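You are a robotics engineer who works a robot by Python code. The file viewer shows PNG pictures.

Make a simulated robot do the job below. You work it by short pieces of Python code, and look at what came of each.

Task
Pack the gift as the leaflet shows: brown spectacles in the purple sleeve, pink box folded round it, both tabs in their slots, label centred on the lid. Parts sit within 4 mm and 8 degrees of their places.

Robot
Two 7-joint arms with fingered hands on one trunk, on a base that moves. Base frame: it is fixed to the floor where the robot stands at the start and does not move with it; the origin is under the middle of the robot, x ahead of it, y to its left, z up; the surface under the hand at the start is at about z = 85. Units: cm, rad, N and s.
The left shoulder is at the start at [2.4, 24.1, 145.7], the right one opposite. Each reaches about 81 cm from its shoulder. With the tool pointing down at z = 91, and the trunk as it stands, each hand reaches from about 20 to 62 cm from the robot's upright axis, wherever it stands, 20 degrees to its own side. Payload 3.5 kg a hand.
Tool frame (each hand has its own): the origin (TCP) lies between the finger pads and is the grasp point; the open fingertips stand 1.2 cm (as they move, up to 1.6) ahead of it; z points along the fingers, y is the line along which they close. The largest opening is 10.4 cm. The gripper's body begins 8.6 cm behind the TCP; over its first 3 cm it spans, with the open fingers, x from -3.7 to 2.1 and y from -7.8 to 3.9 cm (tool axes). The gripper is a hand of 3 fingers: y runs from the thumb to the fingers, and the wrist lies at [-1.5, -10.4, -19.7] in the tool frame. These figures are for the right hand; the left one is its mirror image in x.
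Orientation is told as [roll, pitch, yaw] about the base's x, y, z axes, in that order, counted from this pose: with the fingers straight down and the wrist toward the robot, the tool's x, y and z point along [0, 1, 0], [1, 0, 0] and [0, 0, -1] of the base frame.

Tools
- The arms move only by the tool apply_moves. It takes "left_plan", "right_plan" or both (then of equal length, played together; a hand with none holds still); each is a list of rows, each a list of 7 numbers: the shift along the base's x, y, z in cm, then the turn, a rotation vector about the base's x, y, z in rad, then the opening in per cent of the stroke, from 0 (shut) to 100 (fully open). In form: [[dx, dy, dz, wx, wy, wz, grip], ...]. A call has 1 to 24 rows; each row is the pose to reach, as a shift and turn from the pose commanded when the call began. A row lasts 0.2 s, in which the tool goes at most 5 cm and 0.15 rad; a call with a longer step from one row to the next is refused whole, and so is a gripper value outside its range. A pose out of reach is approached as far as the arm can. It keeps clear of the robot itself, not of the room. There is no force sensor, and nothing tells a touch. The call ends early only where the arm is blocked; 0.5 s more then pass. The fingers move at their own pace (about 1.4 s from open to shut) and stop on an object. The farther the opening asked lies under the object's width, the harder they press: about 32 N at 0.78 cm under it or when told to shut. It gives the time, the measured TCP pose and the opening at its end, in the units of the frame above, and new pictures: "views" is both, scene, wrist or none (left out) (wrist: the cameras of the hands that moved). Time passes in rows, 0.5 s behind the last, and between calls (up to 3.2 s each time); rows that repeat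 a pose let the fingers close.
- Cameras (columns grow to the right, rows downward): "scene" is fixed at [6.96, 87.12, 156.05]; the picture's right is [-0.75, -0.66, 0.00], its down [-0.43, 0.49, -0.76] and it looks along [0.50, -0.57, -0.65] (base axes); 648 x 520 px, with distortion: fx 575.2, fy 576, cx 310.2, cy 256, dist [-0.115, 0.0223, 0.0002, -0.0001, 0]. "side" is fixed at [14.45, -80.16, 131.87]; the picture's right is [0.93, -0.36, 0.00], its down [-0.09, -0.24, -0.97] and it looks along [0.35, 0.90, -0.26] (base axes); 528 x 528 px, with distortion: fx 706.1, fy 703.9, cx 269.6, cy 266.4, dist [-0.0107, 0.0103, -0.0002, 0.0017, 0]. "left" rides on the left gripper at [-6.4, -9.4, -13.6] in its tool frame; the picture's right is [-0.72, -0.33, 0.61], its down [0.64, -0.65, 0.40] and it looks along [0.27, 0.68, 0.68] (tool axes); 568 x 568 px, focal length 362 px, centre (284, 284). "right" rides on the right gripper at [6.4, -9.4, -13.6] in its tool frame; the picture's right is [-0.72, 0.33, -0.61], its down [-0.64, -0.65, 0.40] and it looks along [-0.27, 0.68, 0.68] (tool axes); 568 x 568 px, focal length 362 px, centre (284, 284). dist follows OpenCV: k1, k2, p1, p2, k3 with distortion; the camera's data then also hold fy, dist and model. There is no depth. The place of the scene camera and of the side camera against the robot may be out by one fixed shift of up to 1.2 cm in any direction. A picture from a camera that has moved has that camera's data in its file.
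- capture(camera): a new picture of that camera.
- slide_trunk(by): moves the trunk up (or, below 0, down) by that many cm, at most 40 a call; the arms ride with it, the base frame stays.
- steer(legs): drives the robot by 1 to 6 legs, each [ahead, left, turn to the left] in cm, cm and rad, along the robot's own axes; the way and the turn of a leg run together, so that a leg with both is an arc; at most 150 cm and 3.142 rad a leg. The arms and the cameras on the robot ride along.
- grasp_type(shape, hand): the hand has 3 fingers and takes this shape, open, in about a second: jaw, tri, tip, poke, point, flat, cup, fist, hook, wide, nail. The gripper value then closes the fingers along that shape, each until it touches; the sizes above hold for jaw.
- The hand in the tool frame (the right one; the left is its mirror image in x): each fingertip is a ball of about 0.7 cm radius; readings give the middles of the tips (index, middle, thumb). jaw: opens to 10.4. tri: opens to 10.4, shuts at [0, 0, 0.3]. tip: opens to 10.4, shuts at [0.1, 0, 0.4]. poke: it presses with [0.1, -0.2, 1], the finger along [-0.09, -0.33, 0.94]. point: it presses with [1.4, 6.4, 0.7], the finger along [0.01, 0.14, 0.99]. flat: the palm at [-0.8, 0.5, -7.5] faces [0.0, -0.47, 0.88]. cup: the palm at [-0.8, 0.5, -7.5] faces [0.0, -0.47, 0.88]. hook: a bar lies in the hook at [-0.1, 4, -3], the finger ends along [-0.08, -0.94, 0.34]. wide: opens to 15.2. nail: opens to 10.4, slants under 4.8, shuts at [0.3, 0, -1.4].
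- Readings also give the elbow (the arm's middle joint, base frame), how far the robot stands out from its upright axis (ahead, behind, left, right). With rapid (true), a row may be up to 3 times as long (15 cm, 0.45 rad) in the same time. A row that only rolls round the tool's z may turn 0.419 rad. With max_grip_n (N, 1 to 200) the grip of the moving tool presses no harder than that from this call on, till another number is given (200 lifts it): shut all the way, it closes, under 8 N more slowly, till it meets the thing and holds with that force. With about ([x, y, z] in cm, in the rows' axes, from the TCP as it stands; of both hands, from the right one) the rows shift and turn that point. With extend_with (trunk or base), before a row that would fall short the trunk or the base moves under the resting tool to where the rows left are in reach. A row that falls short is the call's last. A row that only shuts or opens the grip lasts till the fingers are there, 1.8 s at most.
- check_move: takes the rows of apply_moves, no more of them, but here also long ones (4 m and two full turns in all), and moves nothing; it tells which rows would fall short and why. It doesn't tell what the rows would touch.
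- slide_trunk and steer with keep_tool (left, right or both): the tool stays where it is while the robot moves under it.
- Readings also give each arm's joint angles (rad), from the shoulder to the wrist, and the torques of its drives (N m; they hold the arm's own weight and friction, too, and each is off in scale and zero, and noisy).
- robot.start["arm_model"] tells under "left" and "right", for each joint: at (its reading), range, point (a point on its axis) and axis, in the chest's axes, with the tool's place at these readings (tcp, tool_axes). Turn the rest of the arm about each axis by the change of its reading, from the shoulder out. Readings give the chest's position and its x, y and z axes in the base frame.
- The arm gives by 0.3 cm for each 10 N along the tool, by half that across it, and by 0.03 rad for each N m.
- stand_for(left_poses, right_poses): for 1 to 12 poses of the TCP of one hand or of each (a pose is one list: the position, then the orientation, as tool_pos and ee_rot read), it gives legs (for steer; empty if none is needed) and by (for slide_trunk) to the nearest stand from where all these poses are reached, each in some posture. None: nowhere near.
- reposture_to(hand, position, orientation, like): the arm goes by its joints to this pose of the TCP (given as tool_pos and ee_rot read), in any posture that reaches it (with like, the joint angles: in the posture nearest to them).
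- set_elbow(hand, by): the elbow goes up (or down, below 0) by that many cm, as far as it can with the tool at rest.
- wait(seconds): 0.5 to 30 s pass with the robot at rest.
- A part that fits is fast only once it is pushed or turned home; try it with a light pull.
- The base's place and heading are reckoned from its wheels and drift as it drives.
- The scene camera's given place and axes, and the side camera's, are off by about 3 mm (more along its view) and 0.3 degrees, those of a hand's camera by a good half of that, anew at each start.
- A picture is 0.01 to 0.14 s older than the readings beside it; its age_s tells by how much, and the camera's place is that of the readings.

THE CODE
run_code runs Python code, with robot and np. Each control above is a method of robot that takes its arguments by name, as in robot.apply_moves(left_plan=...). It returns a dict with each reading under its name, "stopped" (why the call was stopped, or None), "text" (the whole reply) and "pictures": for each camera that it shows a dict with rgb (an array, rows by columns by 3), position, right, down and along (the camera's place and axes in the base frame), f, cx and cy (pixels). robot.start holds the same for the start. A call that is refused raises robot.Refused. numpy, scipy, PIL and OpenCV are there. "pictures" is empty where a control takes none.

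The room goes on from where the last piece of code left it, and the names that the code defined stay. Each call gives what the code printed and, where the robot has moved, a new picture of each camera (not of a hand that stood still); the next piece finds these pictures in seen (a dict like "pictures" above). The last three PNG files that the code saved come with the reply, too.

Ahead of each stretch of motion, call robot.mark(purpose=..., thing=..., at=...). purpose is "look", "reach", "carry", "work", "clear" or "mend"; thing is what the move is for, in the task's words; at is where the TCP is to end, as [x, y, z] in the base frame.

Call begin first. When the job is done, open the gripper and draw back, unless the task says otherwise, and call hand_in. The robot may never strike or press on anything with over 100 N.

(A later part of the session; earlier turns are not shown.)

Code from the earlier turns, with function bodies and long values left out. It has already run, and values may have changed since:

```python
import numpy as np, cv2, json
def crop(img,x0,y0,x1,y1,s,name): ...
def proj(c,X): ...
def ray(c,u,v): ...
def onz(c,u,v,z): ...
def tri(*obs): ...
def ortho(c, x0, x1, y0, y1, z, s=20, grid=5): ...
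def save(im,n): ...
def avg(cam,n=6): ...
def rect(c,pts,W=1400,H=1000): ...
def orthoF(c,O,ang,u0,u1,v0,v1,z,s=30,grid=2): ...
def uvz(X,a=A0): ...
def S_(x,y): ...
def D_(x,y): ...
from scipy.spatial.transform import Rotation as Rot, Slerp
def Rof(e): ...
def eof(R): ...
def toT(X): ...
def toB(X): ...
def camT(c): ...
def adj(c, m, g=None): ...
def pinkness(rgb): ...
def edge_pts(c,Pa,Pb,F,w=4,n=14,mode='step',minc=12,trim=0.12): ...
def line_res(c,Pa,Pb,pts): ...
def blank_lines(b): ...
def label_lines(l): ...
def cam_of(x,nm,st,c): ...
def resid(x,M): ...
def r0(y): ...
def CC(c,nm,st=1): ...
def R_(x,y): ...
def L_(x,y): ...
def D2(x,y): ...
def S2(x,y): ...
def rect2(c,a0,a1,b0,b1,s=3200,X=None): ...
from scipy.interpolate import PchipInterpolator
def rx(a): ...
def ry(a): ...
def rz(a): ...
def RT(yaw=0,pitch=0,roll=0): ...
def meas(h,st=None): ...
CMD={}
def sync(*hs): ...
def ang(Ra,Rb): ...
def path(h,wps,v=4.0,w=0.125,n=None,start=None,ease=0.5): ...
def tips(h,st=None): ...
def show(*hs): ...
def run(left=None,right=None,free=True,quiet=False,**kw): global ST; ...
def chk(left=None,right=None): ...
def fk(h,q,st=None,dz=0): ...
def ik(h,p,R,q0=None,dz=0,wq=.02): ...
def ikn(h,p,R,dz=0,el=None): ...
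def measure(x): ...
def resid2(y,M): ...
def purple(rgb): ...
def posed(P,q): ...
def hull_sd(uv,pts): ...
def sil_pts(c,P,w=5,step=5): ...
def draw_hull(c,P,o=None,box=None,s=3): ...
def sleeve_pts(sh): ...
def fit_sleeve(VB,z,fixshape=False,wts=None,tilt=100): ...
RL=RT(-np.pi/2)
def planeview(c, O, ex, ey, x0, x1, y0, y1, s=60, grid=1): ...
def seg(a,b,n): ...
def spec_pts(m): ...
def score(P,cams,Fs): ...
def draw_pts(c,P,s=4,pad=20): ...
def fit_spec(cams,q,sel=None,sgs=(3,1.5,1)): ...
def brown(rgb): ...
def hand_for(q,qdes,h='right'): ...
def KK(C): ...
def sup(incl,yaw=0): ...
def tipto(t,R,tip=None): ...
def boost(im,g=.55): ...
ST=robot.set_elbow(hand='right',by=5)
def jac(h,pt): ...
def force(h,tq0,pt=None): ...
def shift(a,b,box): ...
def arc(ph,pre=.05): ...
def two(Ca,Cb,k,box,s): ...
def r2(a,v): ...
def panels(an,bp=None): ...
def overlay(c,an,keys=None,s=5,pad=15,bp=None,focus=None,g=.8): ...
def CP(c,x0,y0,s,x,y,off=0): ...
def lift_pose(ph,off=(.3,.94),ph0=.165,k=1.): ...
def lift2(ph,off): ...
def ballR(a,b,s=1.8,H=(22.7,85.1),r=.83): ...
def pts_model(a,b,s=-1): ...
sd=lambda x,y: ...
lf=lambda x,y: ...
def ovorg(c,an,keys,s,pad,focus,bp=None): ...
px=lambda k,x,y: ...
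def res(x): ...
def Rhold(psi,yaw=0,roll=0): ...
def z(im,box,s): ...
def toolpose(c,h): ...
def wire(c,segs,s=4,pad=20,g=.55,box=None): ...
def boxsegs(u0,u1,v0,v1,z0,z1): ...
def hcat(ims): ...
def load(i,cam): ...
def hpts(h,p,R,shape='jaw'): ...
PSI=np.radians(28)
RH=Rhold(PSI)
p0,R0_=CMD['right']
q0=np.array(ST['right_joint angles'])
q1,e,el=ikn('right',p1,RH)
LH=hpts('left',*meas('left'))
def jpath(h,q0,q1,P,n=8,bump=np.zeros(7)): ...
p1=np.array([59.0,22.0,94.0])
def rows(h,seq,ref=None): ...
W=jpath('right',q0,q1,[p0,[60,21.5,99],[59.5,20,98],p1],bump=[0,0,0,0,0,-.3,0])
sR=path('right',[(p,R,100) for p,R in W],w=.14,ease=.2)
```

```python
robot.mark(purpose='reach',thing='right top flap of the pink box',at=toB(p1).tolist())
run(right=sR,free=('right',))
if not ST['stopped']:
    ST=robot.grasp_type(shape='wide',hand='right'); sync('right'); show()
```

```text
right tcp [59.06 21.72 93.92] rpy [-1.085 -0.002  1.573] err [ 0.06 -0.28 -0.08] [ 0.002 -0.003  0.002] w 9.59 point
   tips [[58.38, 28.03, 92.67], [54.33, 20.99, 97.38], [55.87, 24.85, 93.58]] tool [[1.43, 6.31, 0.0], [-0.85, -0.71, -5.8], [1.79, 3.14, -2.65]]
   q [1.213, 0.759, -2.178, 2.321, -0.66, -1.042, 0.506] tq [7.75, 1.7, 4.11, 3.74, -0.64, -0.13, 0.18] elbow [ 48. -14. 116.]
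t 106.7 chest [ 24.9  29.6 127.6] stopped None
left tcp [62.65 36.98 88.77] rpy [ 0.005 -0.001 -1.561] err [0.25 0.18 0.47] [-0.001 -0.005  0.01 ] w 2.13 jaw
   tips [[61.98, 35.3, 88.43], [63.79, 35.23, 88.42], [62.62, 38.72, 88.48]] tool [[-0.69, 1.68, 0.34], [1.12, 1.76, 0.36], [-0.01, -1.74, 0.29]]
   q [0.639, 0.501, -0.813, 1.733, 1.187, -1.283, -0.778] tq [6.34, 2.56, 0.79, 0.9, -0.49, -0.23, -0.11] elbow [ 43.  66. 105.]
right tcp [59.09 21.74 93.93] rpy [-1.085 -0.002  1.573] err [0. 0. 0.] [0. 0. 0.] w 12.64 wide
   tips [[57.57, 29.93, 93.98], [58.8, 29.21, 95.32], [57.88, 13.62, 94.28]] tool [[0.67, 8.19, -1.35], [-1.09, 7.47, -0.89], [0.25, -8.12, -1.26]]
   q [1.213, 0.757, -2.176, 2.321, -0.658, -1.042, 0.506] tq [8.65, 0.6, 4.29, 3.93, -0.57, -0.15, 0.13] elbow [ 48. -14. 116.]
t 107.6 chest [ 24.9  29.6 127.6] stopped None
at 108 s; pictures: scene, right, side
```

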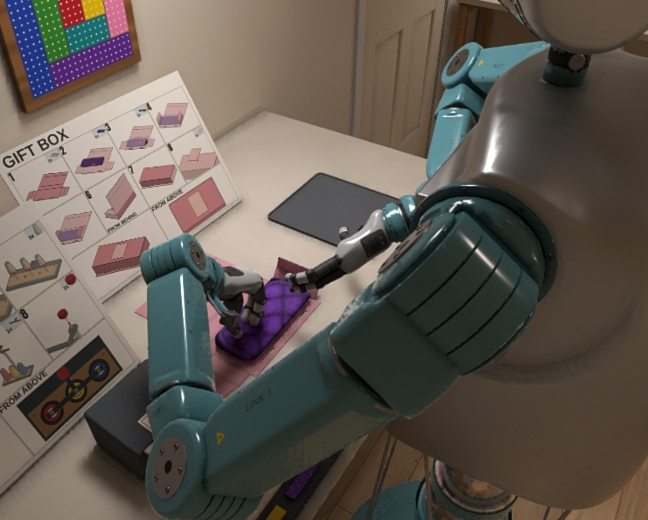

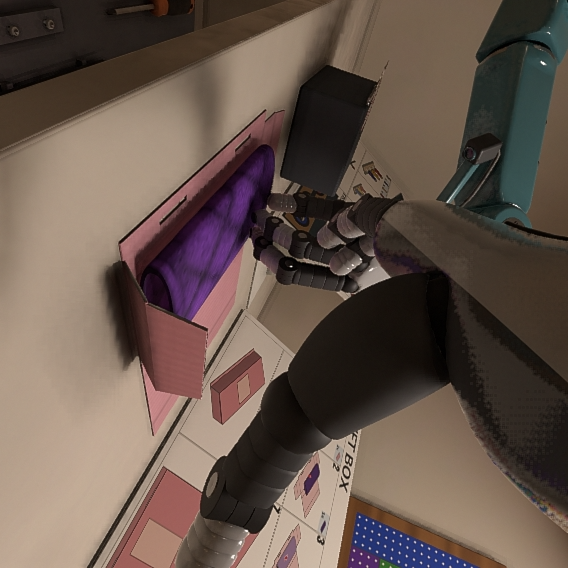

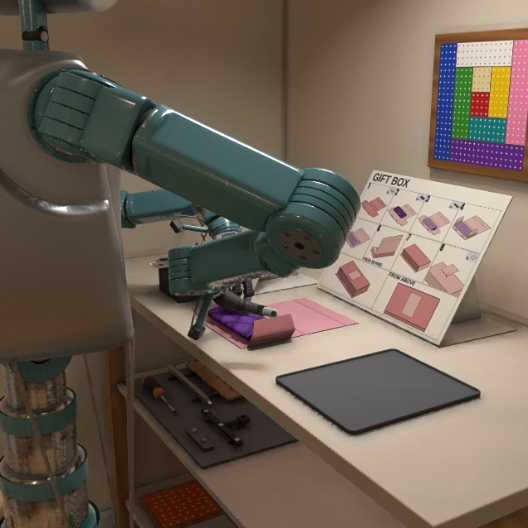

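```python
RH1=Rhold(PSI,0,0.08)
pt=np.array([59.7,22.7,90.2])
robot.mark(purpose='reach',thing='right top flap of the pink box',at=toB(pt).tolist())
s=path('right',[(np.array([59.3,22.2,92.6]),RH,55),(pt,RH1,40,1.5)],n=6)
run(right=s,free=False)
C={k:avg(k,4) for k in('side','left','right')}; K=KK(C)
def front(c,u,v0=15,v1=55,z0=83,z1=96,s=40,g=.6):
    c=dict(c); c['rgb']=boost(c['rgb'],g); return planeview(c,(u,0,0),(0,-1,0),(0,0,1),-v1,-v0,z0,z1,s=s)
save(front(K['right'],58.0),'f1.png')
```

```text
right tcp [59.9  22.81 90.39] rpy [-1.085 -0.074  1.571] err [0.2  0.11 0.19] [-0.006 -0.003 -0.   ] w 6.89 wide
   tips [[59.94, 26.72, 89.99], [60.83, 26.56, 91.45], [60.12, 18.22, 89.96]] tool [[0.59, 3.87, 0.36], [-1.12, 3.81, 0.46], [-0.02, -4.61, 0.23]]
   q [1.096, 0.719, -2.138, 2.155, -0.819, -0.976, 0.658] tq [8.68, 1.87, 3.98, 4.08, -0.46, -0.22, 0.04] elbow [ 47. -13. 113.]
t 109.5 chest [ 24.9  29.6 127.6] stopped None
at 110 s; pictures: scene, right, side, f1.png
```

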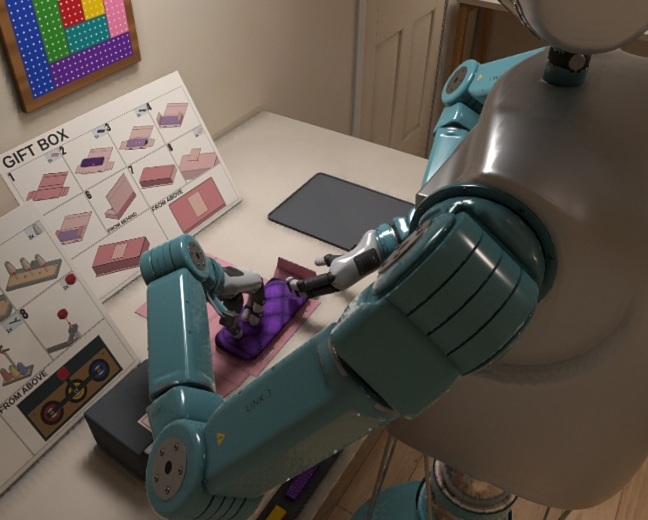

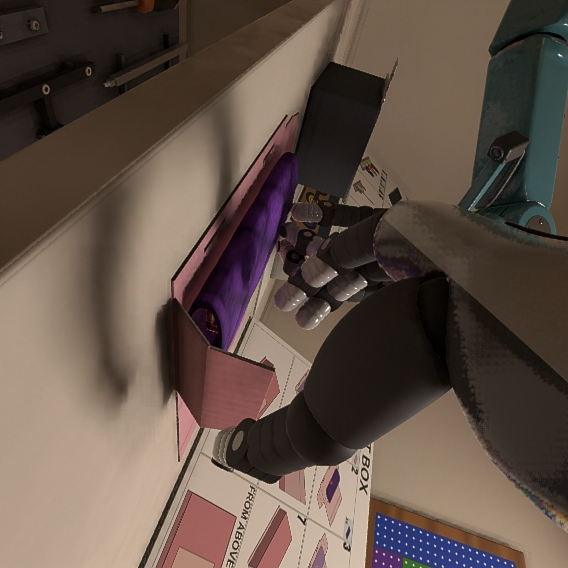

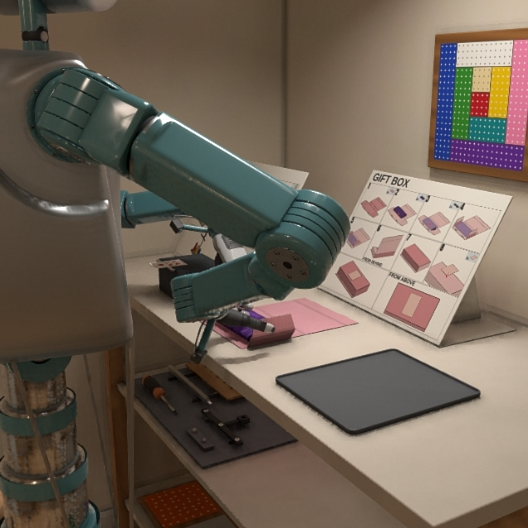

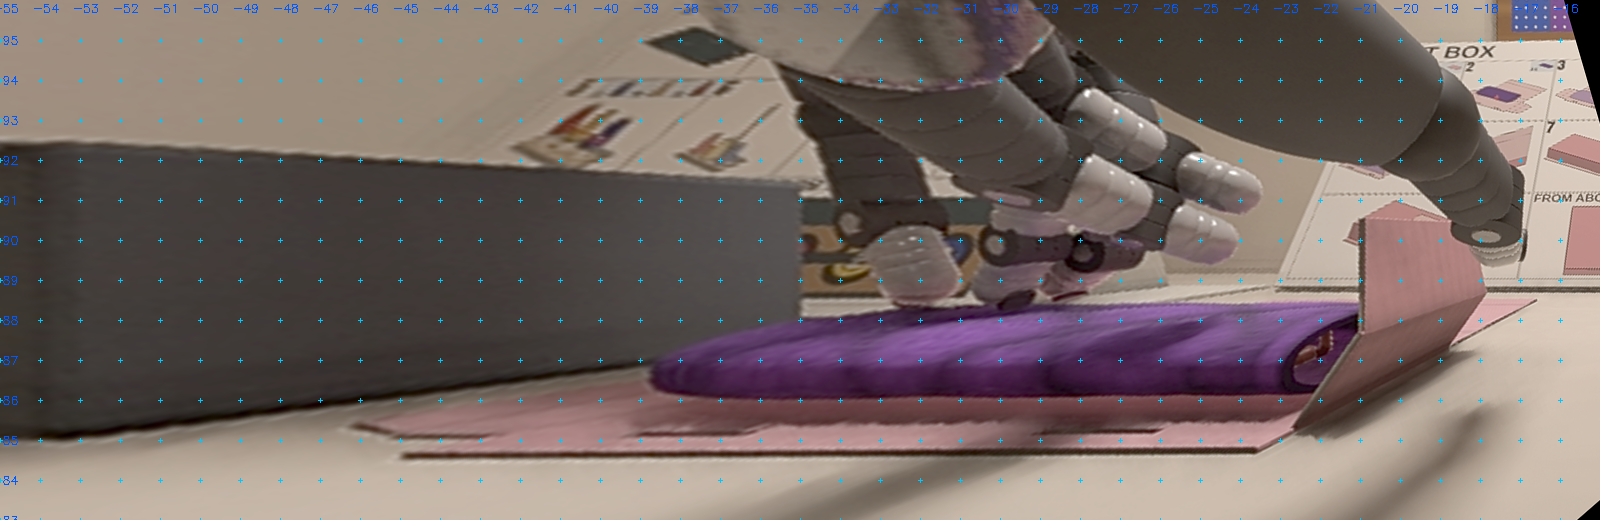

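```python
r=robot.capture(camera='right'); print(r.keys())
if 'right_fingertips' in r:
    ST=r; show('right')
print(K['right']['position'])
```

```text
dict_keys(['stopped', 'text', 'taken', 'pictures'])
[44.897 13.281 90.245]
at 110 s; pictures: none, as the robot has not moved
```

```python
p,R=meas('right')
def balls(c,P,r=.73,s=4,pad=40,g=.6):
    im=cv2.resize(boost(c['rgb'],g),None,fx=s,fy=s,interpolation=cv2.INTER_CUBIC); U=[]
    for q in P:
        d=q-c['position']; d/=np.linalg.norm(d); a=np.cross(d,[0,0,1.]); a/=np.linalg.norm(a); b=np.cross(d,a)
        uv=proj(c,np.array([q+r*(a*np.cos(t)+b*np.sin(t)) for t in np.linspace(0,6.28,30)])); U.append(uv)
        for x in uv: cv2.circle(im,tuple(((x+.5)*s-.5).round().astype(int)),1,(0,255,0),-1)
    U=np.vstack(U); a=np.clip((U.min(0)-pad)*s,0,None).astype(int);b=np.clip((U.max(0)+pad)*s,0,1e4).astype(int); return im[a[1]:b[1],a[0]:b[0]]
P=[*tips('right'),p+R@[0,-3.85,.3]]
save(hcat([balls(K['right'],P),balls(K['left'],P)]),'f2.png')
```

```text
at 110 s; pictures: f2.png
```

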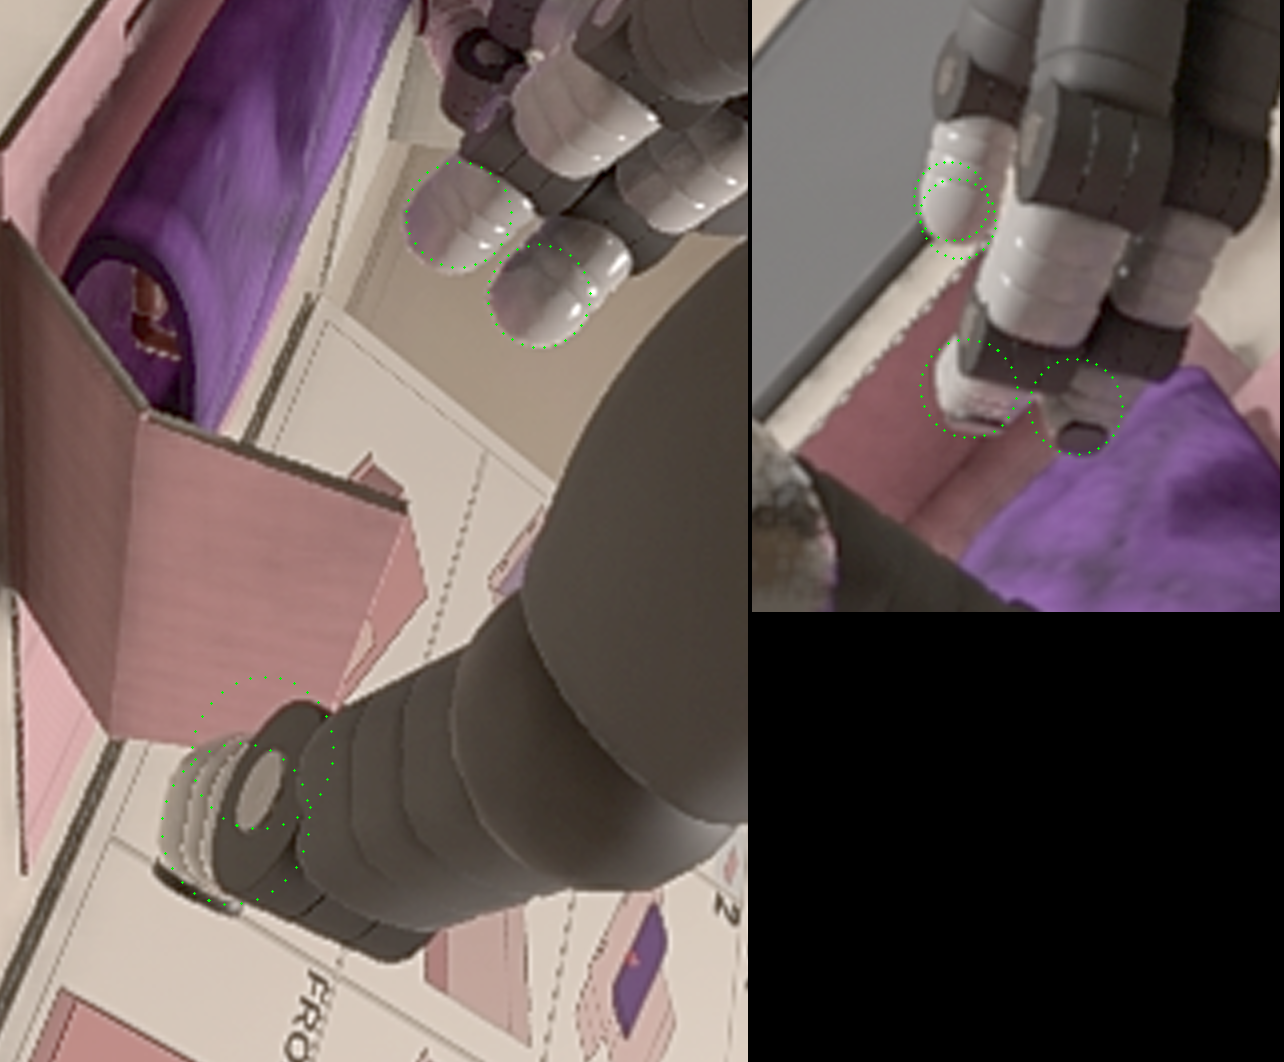

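```python
c=KK({'right':avg('right',2)})['right']
save(hcat([balls(c,P,s=3),balls(KK({'left':avg('left',2)})['left'],P,s=5)]),'f3.png'); print(ST['text'][:600])
```

```text
t: 109.5
left_tool_pos: [56.39, 45.9, 88.74]
left_ee_rot: [0.004, -0.004, -1.414]
left_gripper_width: 2.01
left_shape: jaw
left_fingertips: [[-0.46, 1.72, 0.35], [1.12, 1.76, 0.36], [0.06, -1.91, 0.23]]
left_joint angles: [0.637, 0.501, -0.812, 1.731, 1.19, -1.281, -0.784]
left_joint torques: [6.78, 3.06, 0.83, 0.98, -0.83, -0.28, -0.08]
left_elbow: [33.09, 71.73, 105.21]
right_tool_pos: [55.82, 31.51, 90.39]
right_ee_rot: [-1.085, -0.074, 1.721]
right_gripper_width: 6.89
right_shape: wide
right_fingertips: [[0.59, 3.87, 0.36], [-1.12, 3.81, 0.46], [-0.02, -4.61, 0.23]]
right_joint angles: [1.
at 110 s; pictures: f3.png
```

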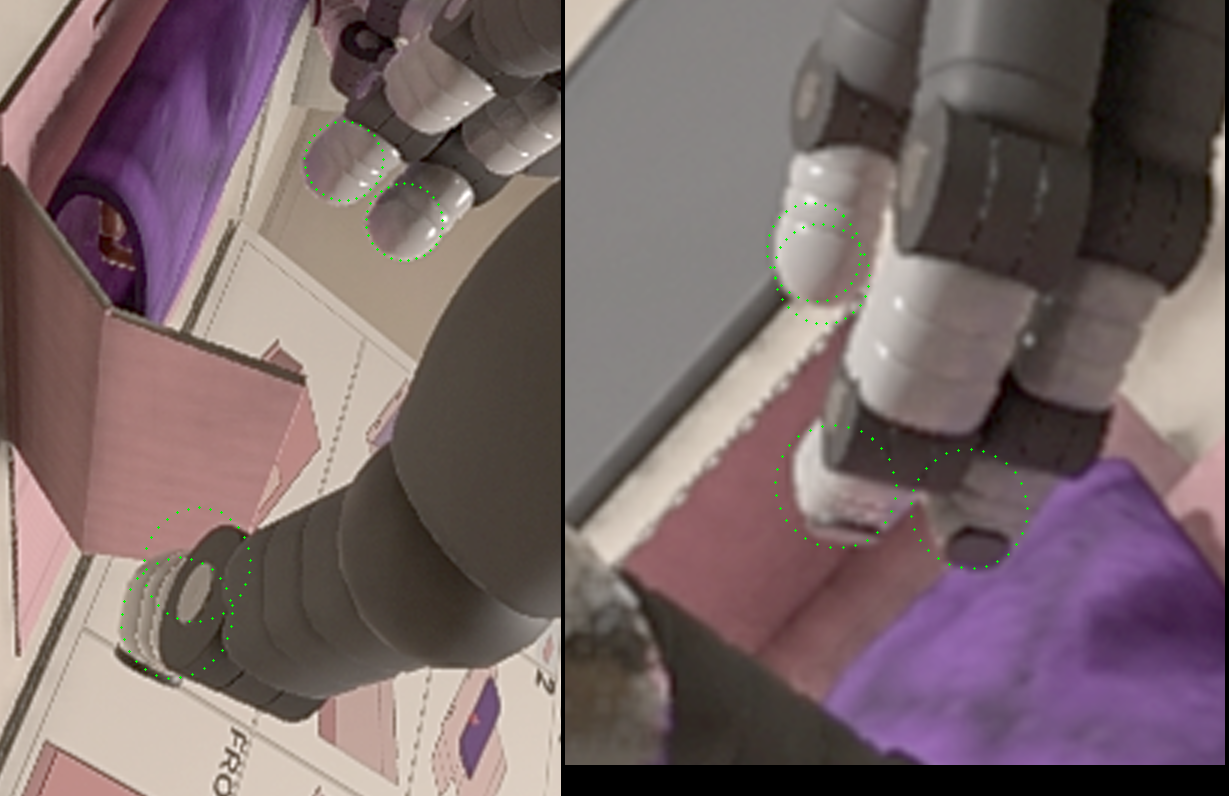

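```python
TH=np.array([-.02,-4.61,.23]); IX=np.array([.59,3.87,.36])
sync('right'); TQR=np.array(ST['right_joint torques'])
RH2=Rhold(PSI,0.15,0.04); D=np.radians
def th(a,b,s,u=60.1): q=ballR(D(a),D(b),s); q[0]=u; return q
B=[th(55,43,2.4),th(66,62,2.0),th(75,82,1.63),th(80,98,1.35),th(81,106,1.25)+[0,0,-.15]]
print(np.round(B,2))
W=[(tipto(b,RH2,TH),RH2,40,v) for b,v in zip(B,(1.3,1.0,1.0,.8,.5))]
robot.mark(purpose='work',thing='right top flap of the pink box',at=toB(W[-1][0]).tolist())
run(right=path('right',W),free=False); show('left')
print(force('right',TQR,tips('right')[2]))
C={k:avg(k,4) for k in('side','left','right','scene')}; K=KK(C)
save(front(K['right'],58.0),'f1.png')
```

```text
[[60.1  20.49 90.05]
 [60.1  22.06 89.93]
 [60.1  23.1  89.4 ]
 [60.1  23.5  88.93]
 [60.1  23.57 88.58]]
right tcp [59.24 28.22 88.84] rpy [-1.083 -0.04   1.716] err [ 0.04  0.13 -0.02] [ 0.    -0.001 -0.005] w 5.97 wide
   tips [[58.84, 31.84, 88.23], [59.59, 32.01, 89.73], [60.17, 24.51, 88.76]] tool [[0.61, 3.61, 0.46], [-1.07, 3.73, 0.44], [-0.24, -3.81, 0.3]]
   q [1.107, 0.576, -2.142, 2.061, -0.766, -0.892, 0.609] tq [7.64, 1.18, 3.23, 2.33, 0.4, -0.25, 0.28] elbow [ 49.  -9. 112.]
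t 111.6 chest [ 24.9  29.6 127.7] stopped None
left tcp [62.65 36.99 88.71] rpy [ 0.007 -0.003 -1.566] err [0.25 0.19 0.41] [-0.003 -0.007  0.005] w 2.13 jaw
   tips [[62.11, 35.32, 88.3], [63.78, 35.24, 88.36], [62.58, 38.77, 88.41]] tool [[-0.55, 1.67, 0.41], [1.12, 1.76, 0.36], [-0.07, -1.78, 0.29]]
   q [0.639, 0.501, -0.813, 1.731, 1.187, -1.283, -0.78] tq [5.95, 2.29, 1.06, 0.95, -0.36, -0.3, -0.17] elbow [ 43.  66. 105.]
t 111.6 chest [ 24.9  29.6 127.7] stopped None
[ 3.7  2.4 -6.8]
at 112 s; pictures: scene, right, side, f1.png
```

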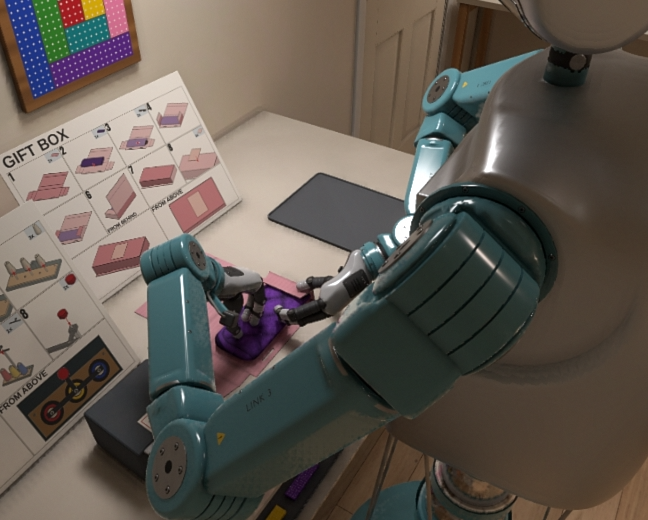

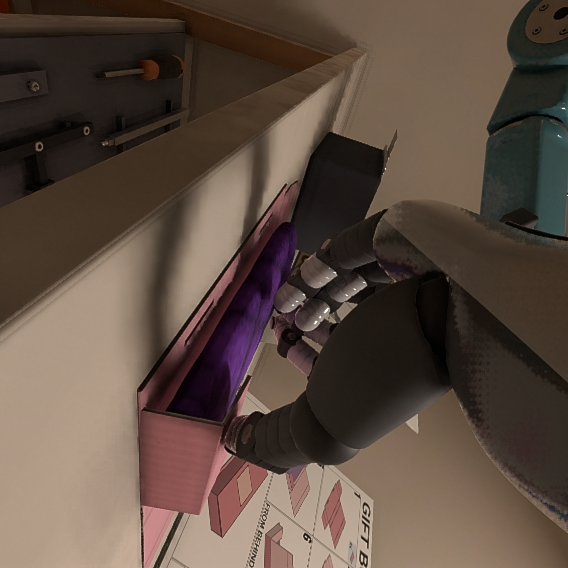

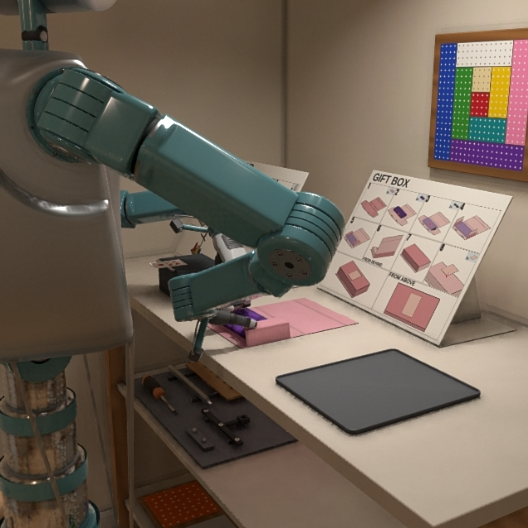

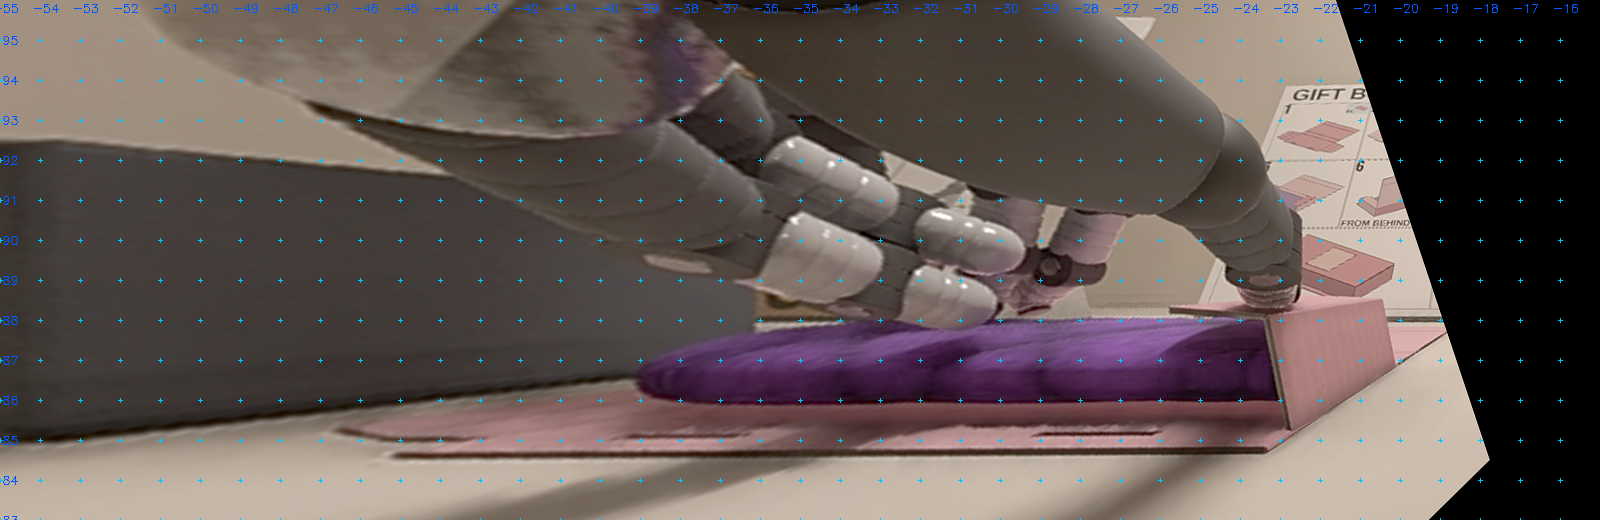

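```python
TH=np.array([-.24,-3.81,.3]); IX=np.array([.61,3.65,.42])
p,R=CMD['right']; t0=p+R@TH; print(t0)
t1=t0+[0,-.95,-.2]
robot.mark(purpose='work',thing='right top flap of the pink box',at=toB(tipto(t1,RH2,TH)).tolist())
run(right=path('right',[(tipto(t1,RH2,TH),RH2,40,.4)]),free=False)
print(force('right',TQR,tips('right')[2]))
C={k:avg(k,3) for k in('left','right')}; K=KK(C)
save(front(K['right'],58.0,v0=18,v1=34,z0=84,z1=92,s=80),'f1.png')
```

```text
[60.145 24.381 88.778]
right tcp [59.18 27.05 88.87] rpy [-1.085 -0.035  1.717] err [-0.03 -0.09  0.21] [-0.005 -0.004 -0.004] w 6.16 wide
   tips [[58.77, 30.66, 88.24], [59.52, 30.84, 89.74], [59.99, 23.07, 88.75]] tool [[0.61, 3.61, 0.46], [-1.07, 3.73, 0.44], [-0.13, -4.06, 0.19]]
   q [1.126, 0.602, -2.166, 2.07, -0.792, -0.887, 0.634] tq [7.3, 1.37, 2.44, 1.97, 0.66, 0.16, 0.5] elbow [ 49. -10. 113.]
t 112.7 chest [ 24.9  29.6 127.7] stopped None
[ 4.3  3.2 -9.7]
at 113 s; pictures: scene, right, side, f1.png
```

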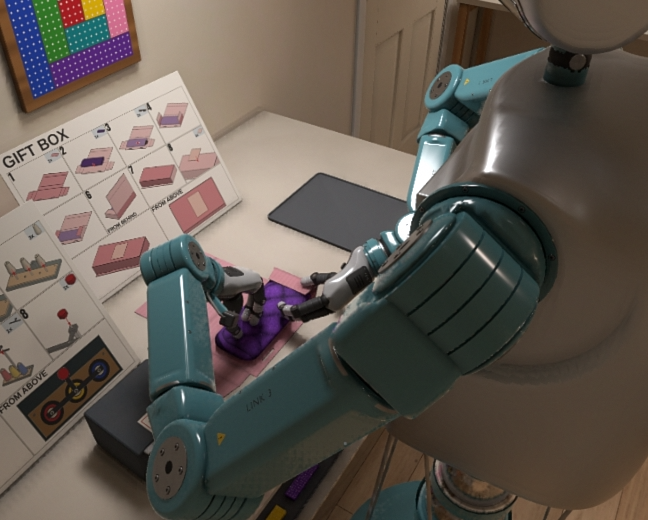

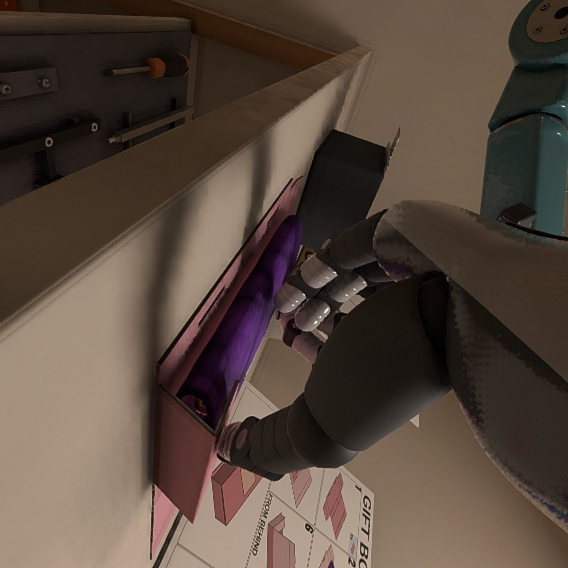

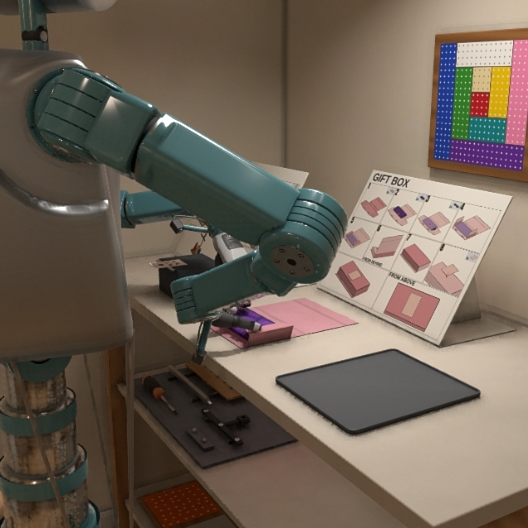

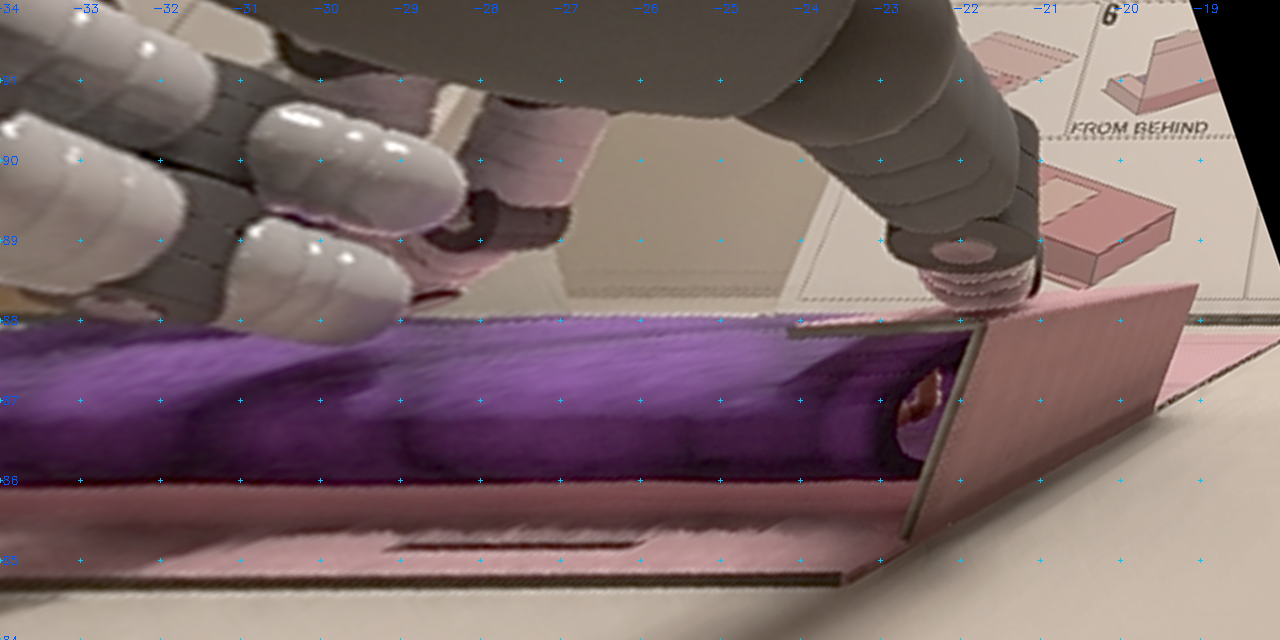

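```python
t2=t1+[0,.8,.05]
Ra=Rhold(PSI,0.15,0.06); Rb=Rhold(PSI,-0.29,0.11); RH3=Rhold(PSI,-0.30,0.015)
for R in(Ra,Rb,RH3): print(tipto(t2,R,TH)+R@IX)
sR=path('right',[(tipto(t2,Ra,TH),Ra,40,.3)],n=3)
seqR=[Rhold(PSI,y,r) for y,r in((.09,.09),(-.03,.11),(-.15,.12),(-.25,.11),(-.3,.075),(-.3,.04),(-.3,.015))]
sR+=[(tipto(t2,R,TH),R,40) for R in seqR]
pl=np.array([64.2,44.0,94.5])
sL=path('left',[(np.array([62.5,37.3,90.8]),RL,20),(np.array([63.5,41.0,94.0]),RL,20),(pl,RL,20)],n=7)
robot.mark(purpose='reach',thing='left side wall of the pink box',at=toB(pl).tolist())
run(left=sL,right=sR,free=('left',))
print(force('right',TQR,tips('right')[[0,2]].mean(0)))
if not ST['stopped']:
    ST=robot.grasp_type(shape='nail',hand='left'); sync('left'); show()
C={k:avg(k,4) for k in('left','right','side','scene')}; K=KK(C)
save(front(K['right'],58.0),'f1.png')
```

```text
[58.735 31.598 88.27 ]
[62.01  31.505 88.645]
[62.073 31.455 87.933]
left tcp [64.5  44.12 94.38] rpy [ 0.003 -0.004 -1.563] err [ 0.3   0.12 -0.12] [-0.004 -0.003  0.008] w 2.12 jaw
   tips [[63.96, 42.44, 93.98], [65.63, 42.36, 94.03], [64.51, 45.92, 94.08]] tool [[-0.55, 1.67, 0.41], [1.12, 1.76, 0.36], [0.03, -1.8, 0.29]]
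   q [0.698, 0.658, -0.688, 1.778, 1.381, -1.4, -0.841] tq [11.24, 2.58, 3.69, 2.81, 0.63, 0.55, 0.02] elbow [ 44.  71. 108.]
right tcp [60.97 28.12 88.89] rpy [-1.092 -0.017  1.271] err [0.06 0.13 0.28] [-0.001 -0.01   0.   ] w 6.22 wide
   tips [[62.26, 31.7, 88.29], [62.91, 31.41, 89.7], [59.92, 24.07, 88.76]] tool [[0.51, 3.8, 0.46], [-1.07, 3.73, 0.44], [-0.04, -4.17, 0.2]]
   q [0.92, 0.375, -1.958, 1.984, -0.576, -1.377, 0.478] tq [3.67, 1.18, 0.7, 2.37, 1.37, 0.34, 0.77] elbow [ 48.  -3. 107.]
t 115.4 chest [ 25.   29.6 127.6] stopped None
[ -2.    1.9 -10.3]
left tcp [64.45 44.1  94.39] rpy [ 0.003 -0.004 -1.563] err [0. 0. 0.] [0. 0. 0.] w 9.89 nail
   tips [[64.52, 38.21, 94.18], [65.34, 44.52, 98.86], [64.43, 49.88, 94.21]] tool [[0.02, 5.89, 0.23], [0.9, -0.39, -4.47], [0.02, -5.78, 0.16]]
   q [0.698, 0.658, -0.688, 1.778, 1.381, -1.398, -0.841] tq [11.12, 2.99, 3.65, 2.74, 0.61, 0.57, 0.01] elbow [ 44.  71. 108.]
right tcp [61.01 28.02 88.93] rpy [-1.094 -0.014  1.265] err [0.1  0.03 0.32] [-0.005 -0.011 -0.006] w 6.48 wide
   tips [[62.27, 31.61, 88.32], [62.97, 31.3, 89.73], [59.99, 24.05, 88.69]] tool [[0.54, 3.8, 0.41], [-1.07, 3.73, 0.44], [0.06, -4.09, 0.28]]
   q [0.918, 0.375, -1.958, 1.986, -0.576, -1.384, 0.475] tq [3.72, -0.68, 1.65, 2.5, 1.48, 0.73, 0.78] elbow [ 48.  -3. 107.]
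t 116.5 chest [ 24.9  29.6 127.6] stopped None
at 118 s; pictures: scene, right, left, side, f1.png
```

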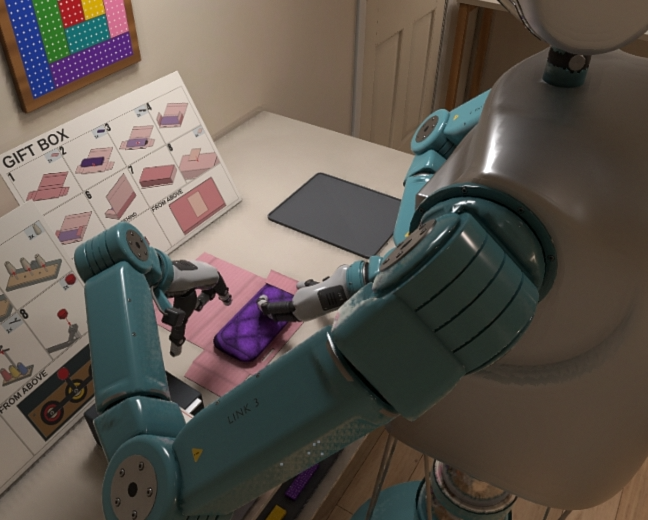

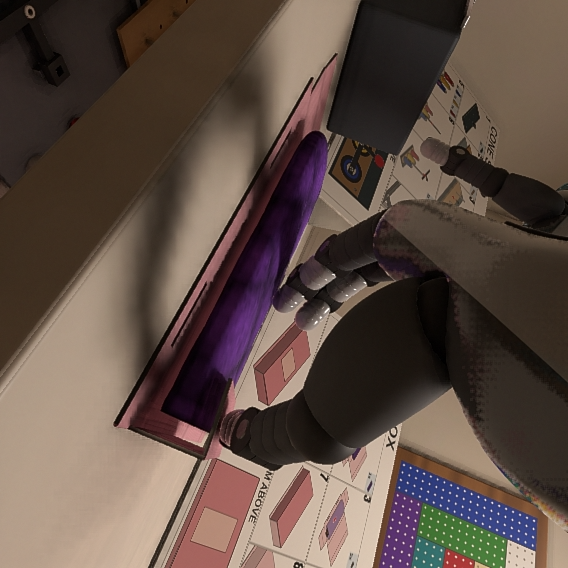

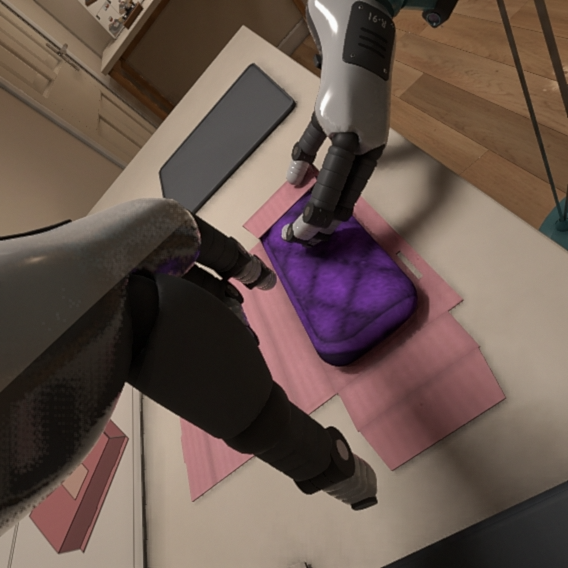

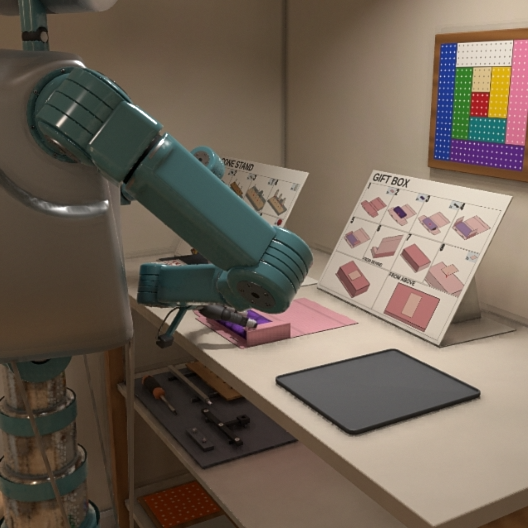

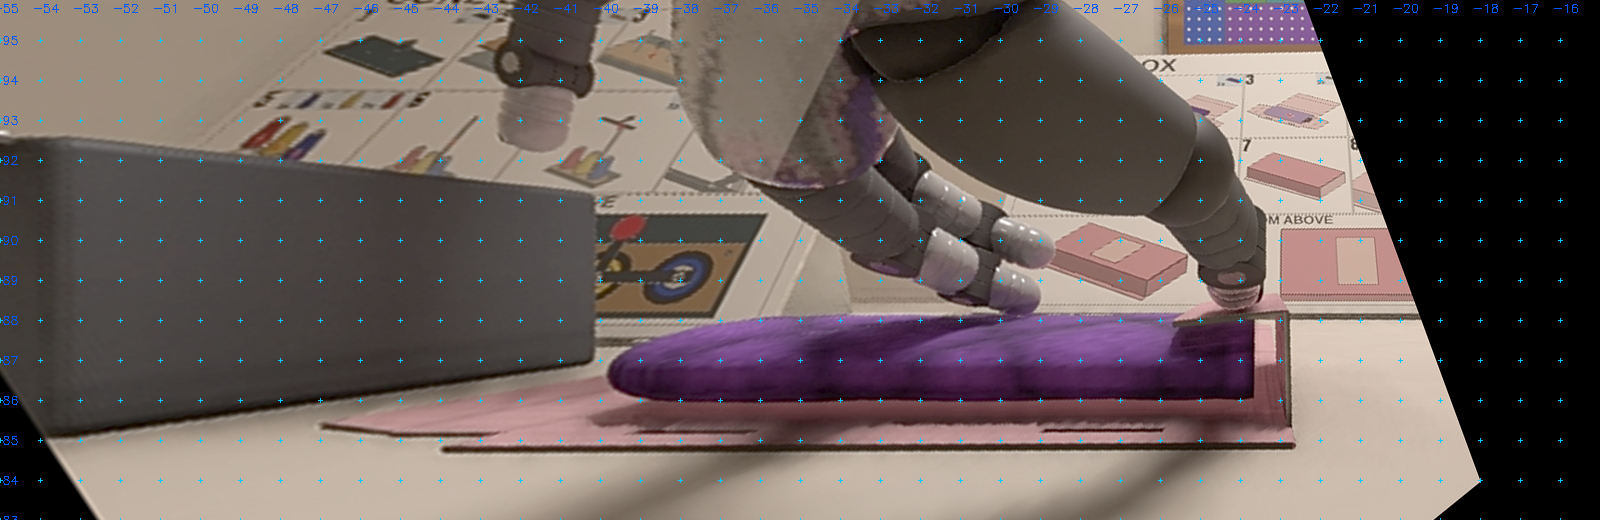

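```python
c=dict(K['left']); c['rgb']=boost(c['rgb'],.7)
save(orthoF(c,(0,0),0,54,70,30,55,85.12,s=60,grid=1),'o1.png')
for nm,uv in dict(fn=(506,398),ff=(393,470),bl=(463,301),far=(192,501)).items(): print(nm,onz(K['left'],*uv,85.12).round(2))
```

```text
fn [58.51 48.01 85.12]
ff [66.09 48.06 85.12]
bl [56.66 42.16 85.12]
far [83.04 42.18 85.12]
at 118 s; pictures: o1.png
```

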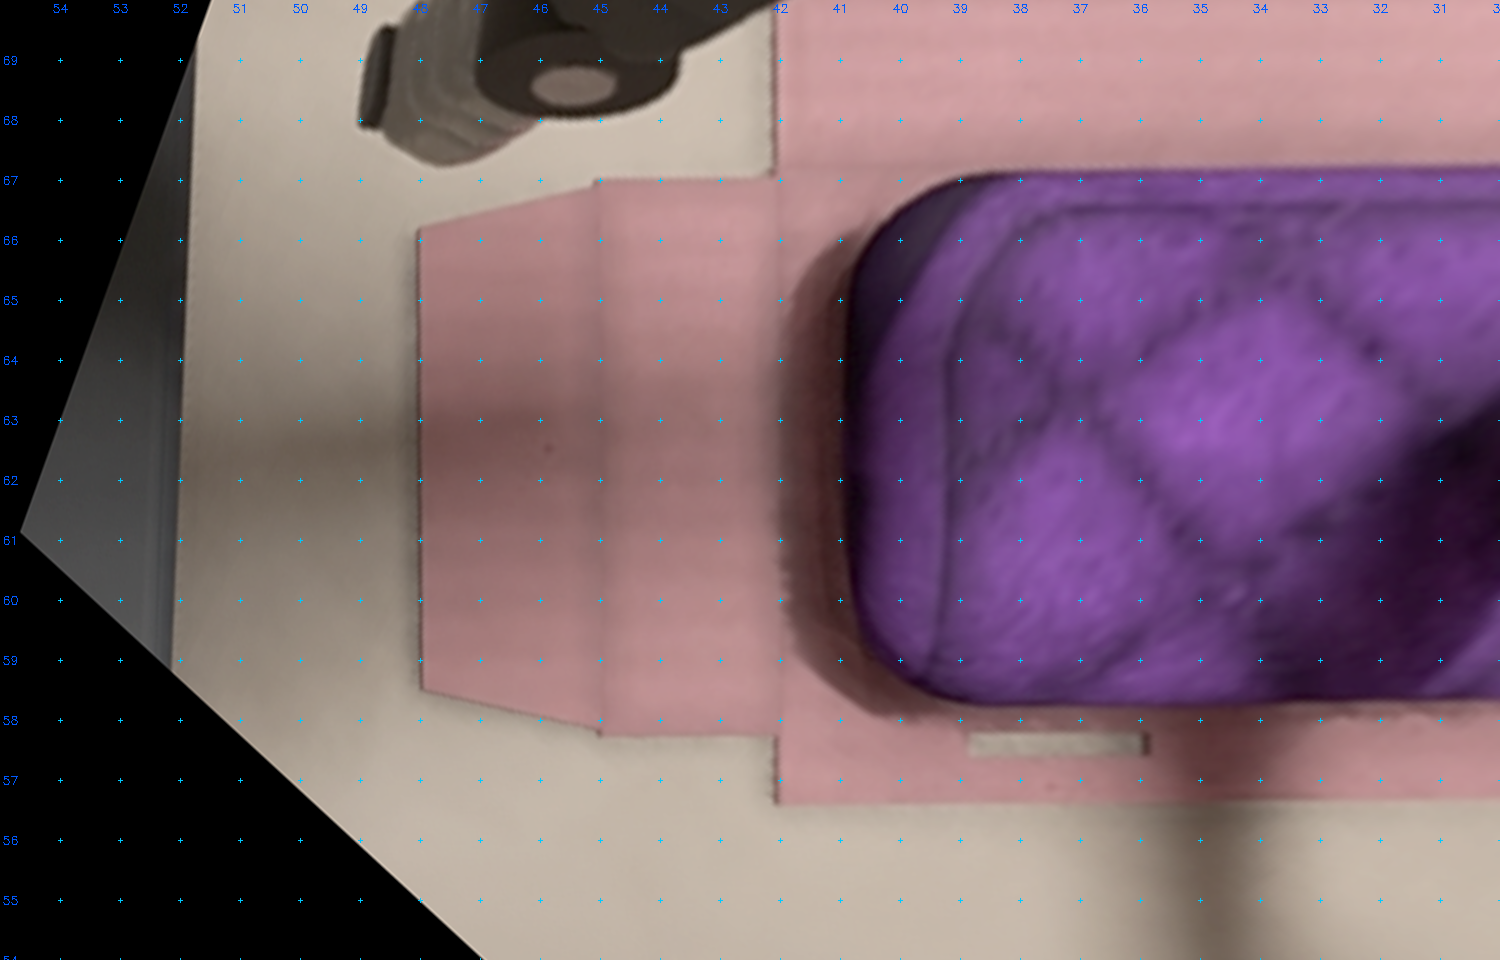

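```python
RN=RT(D(-60)); TN=np.array([0,-2.3,-1.45])
b0=np.array([65.5,48.65,86.7])
pl=tipto(b0,RN,TN); print(pl)
sL=path('left',[(pl+[-.3,-.6,3.2],RN,30),(pl,RN,30,1.1)],n=10); sL=[(p,R,30) for p,R,g in sL]
p,R=CMD['right']
sR=path('right',[(p+[0,0,-.13],R,40)],n=3)
robot.mark(purpose='reach',thing='left side wall of the pink box',at=toB(pl).tolist())
run(left=sL,right=sR,free=('left',))
print(force('right',TQR,tips('right')[[0,2]].mean(0)))
C={k:avg(k,4) for k in('left','right','side','scene')}; K=KK(C)
save(hcat([balls(K[k],tips('left')[[0,2]],s=s,pad=pad) for k,s,pad in(('left',3,70),('right',6,40),('scene',8,25))]),'f3.png')
```

```text
[66.65  46.658 85.25 ]
left tcp [66.65 46.81 85.26] rpy [ 0.003 -0.004 -1.052] err [0.   0.16 0.01] [-0.002 -0.005 -0.005] w 3.16 nail
   tips [[67.59, 44.73, 86.71], [67.19, 47.63, 90.12], [65.33, 48.69, 86.79]] tool [[-0.22, 2.28, -1.44], [0.88, -0.42, -4.86], [-0.22, -2.28, -1.54]]
   q [0.463, 0.667, -0.648, 1.717, 1.059, -1.052, -0.524] tq [9.45, 3.76, 3.36, 3.64, 0.33, 0.7, 0.06] elbow [ 39.  71. 105.]
right tcp [61.01 28.16 88.95] rpy [-1.094 -0.018  1.269] err [0.1  0.18 0.47] [-0.001 -0.012 -0.002] w 5.93 wide
   tips [[62.26, 31.76, 88.35], [62.96, 31.44, 89.77], [60.08, 24.55, 88.87]] tool [[0.54, 3.8, 0.41], [-1.07, 3.73, 0.44], [-0.07, -3.72, 0.17]]
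   q [0.93, 0.368, -1.974, 1.986, -0.572, -1.393, 0.49] tq [4.71, 1.56, 1.35, 1.34, 1.68, 0.47, 0.72] elbow [ 48.  -3. 108.]
t 120.1 chest [ 24.9  29.5 127.6] stopped None
[  2.5   3.4 -13.4]
at 120 s; pictures: scene, left, side, f3.png
```

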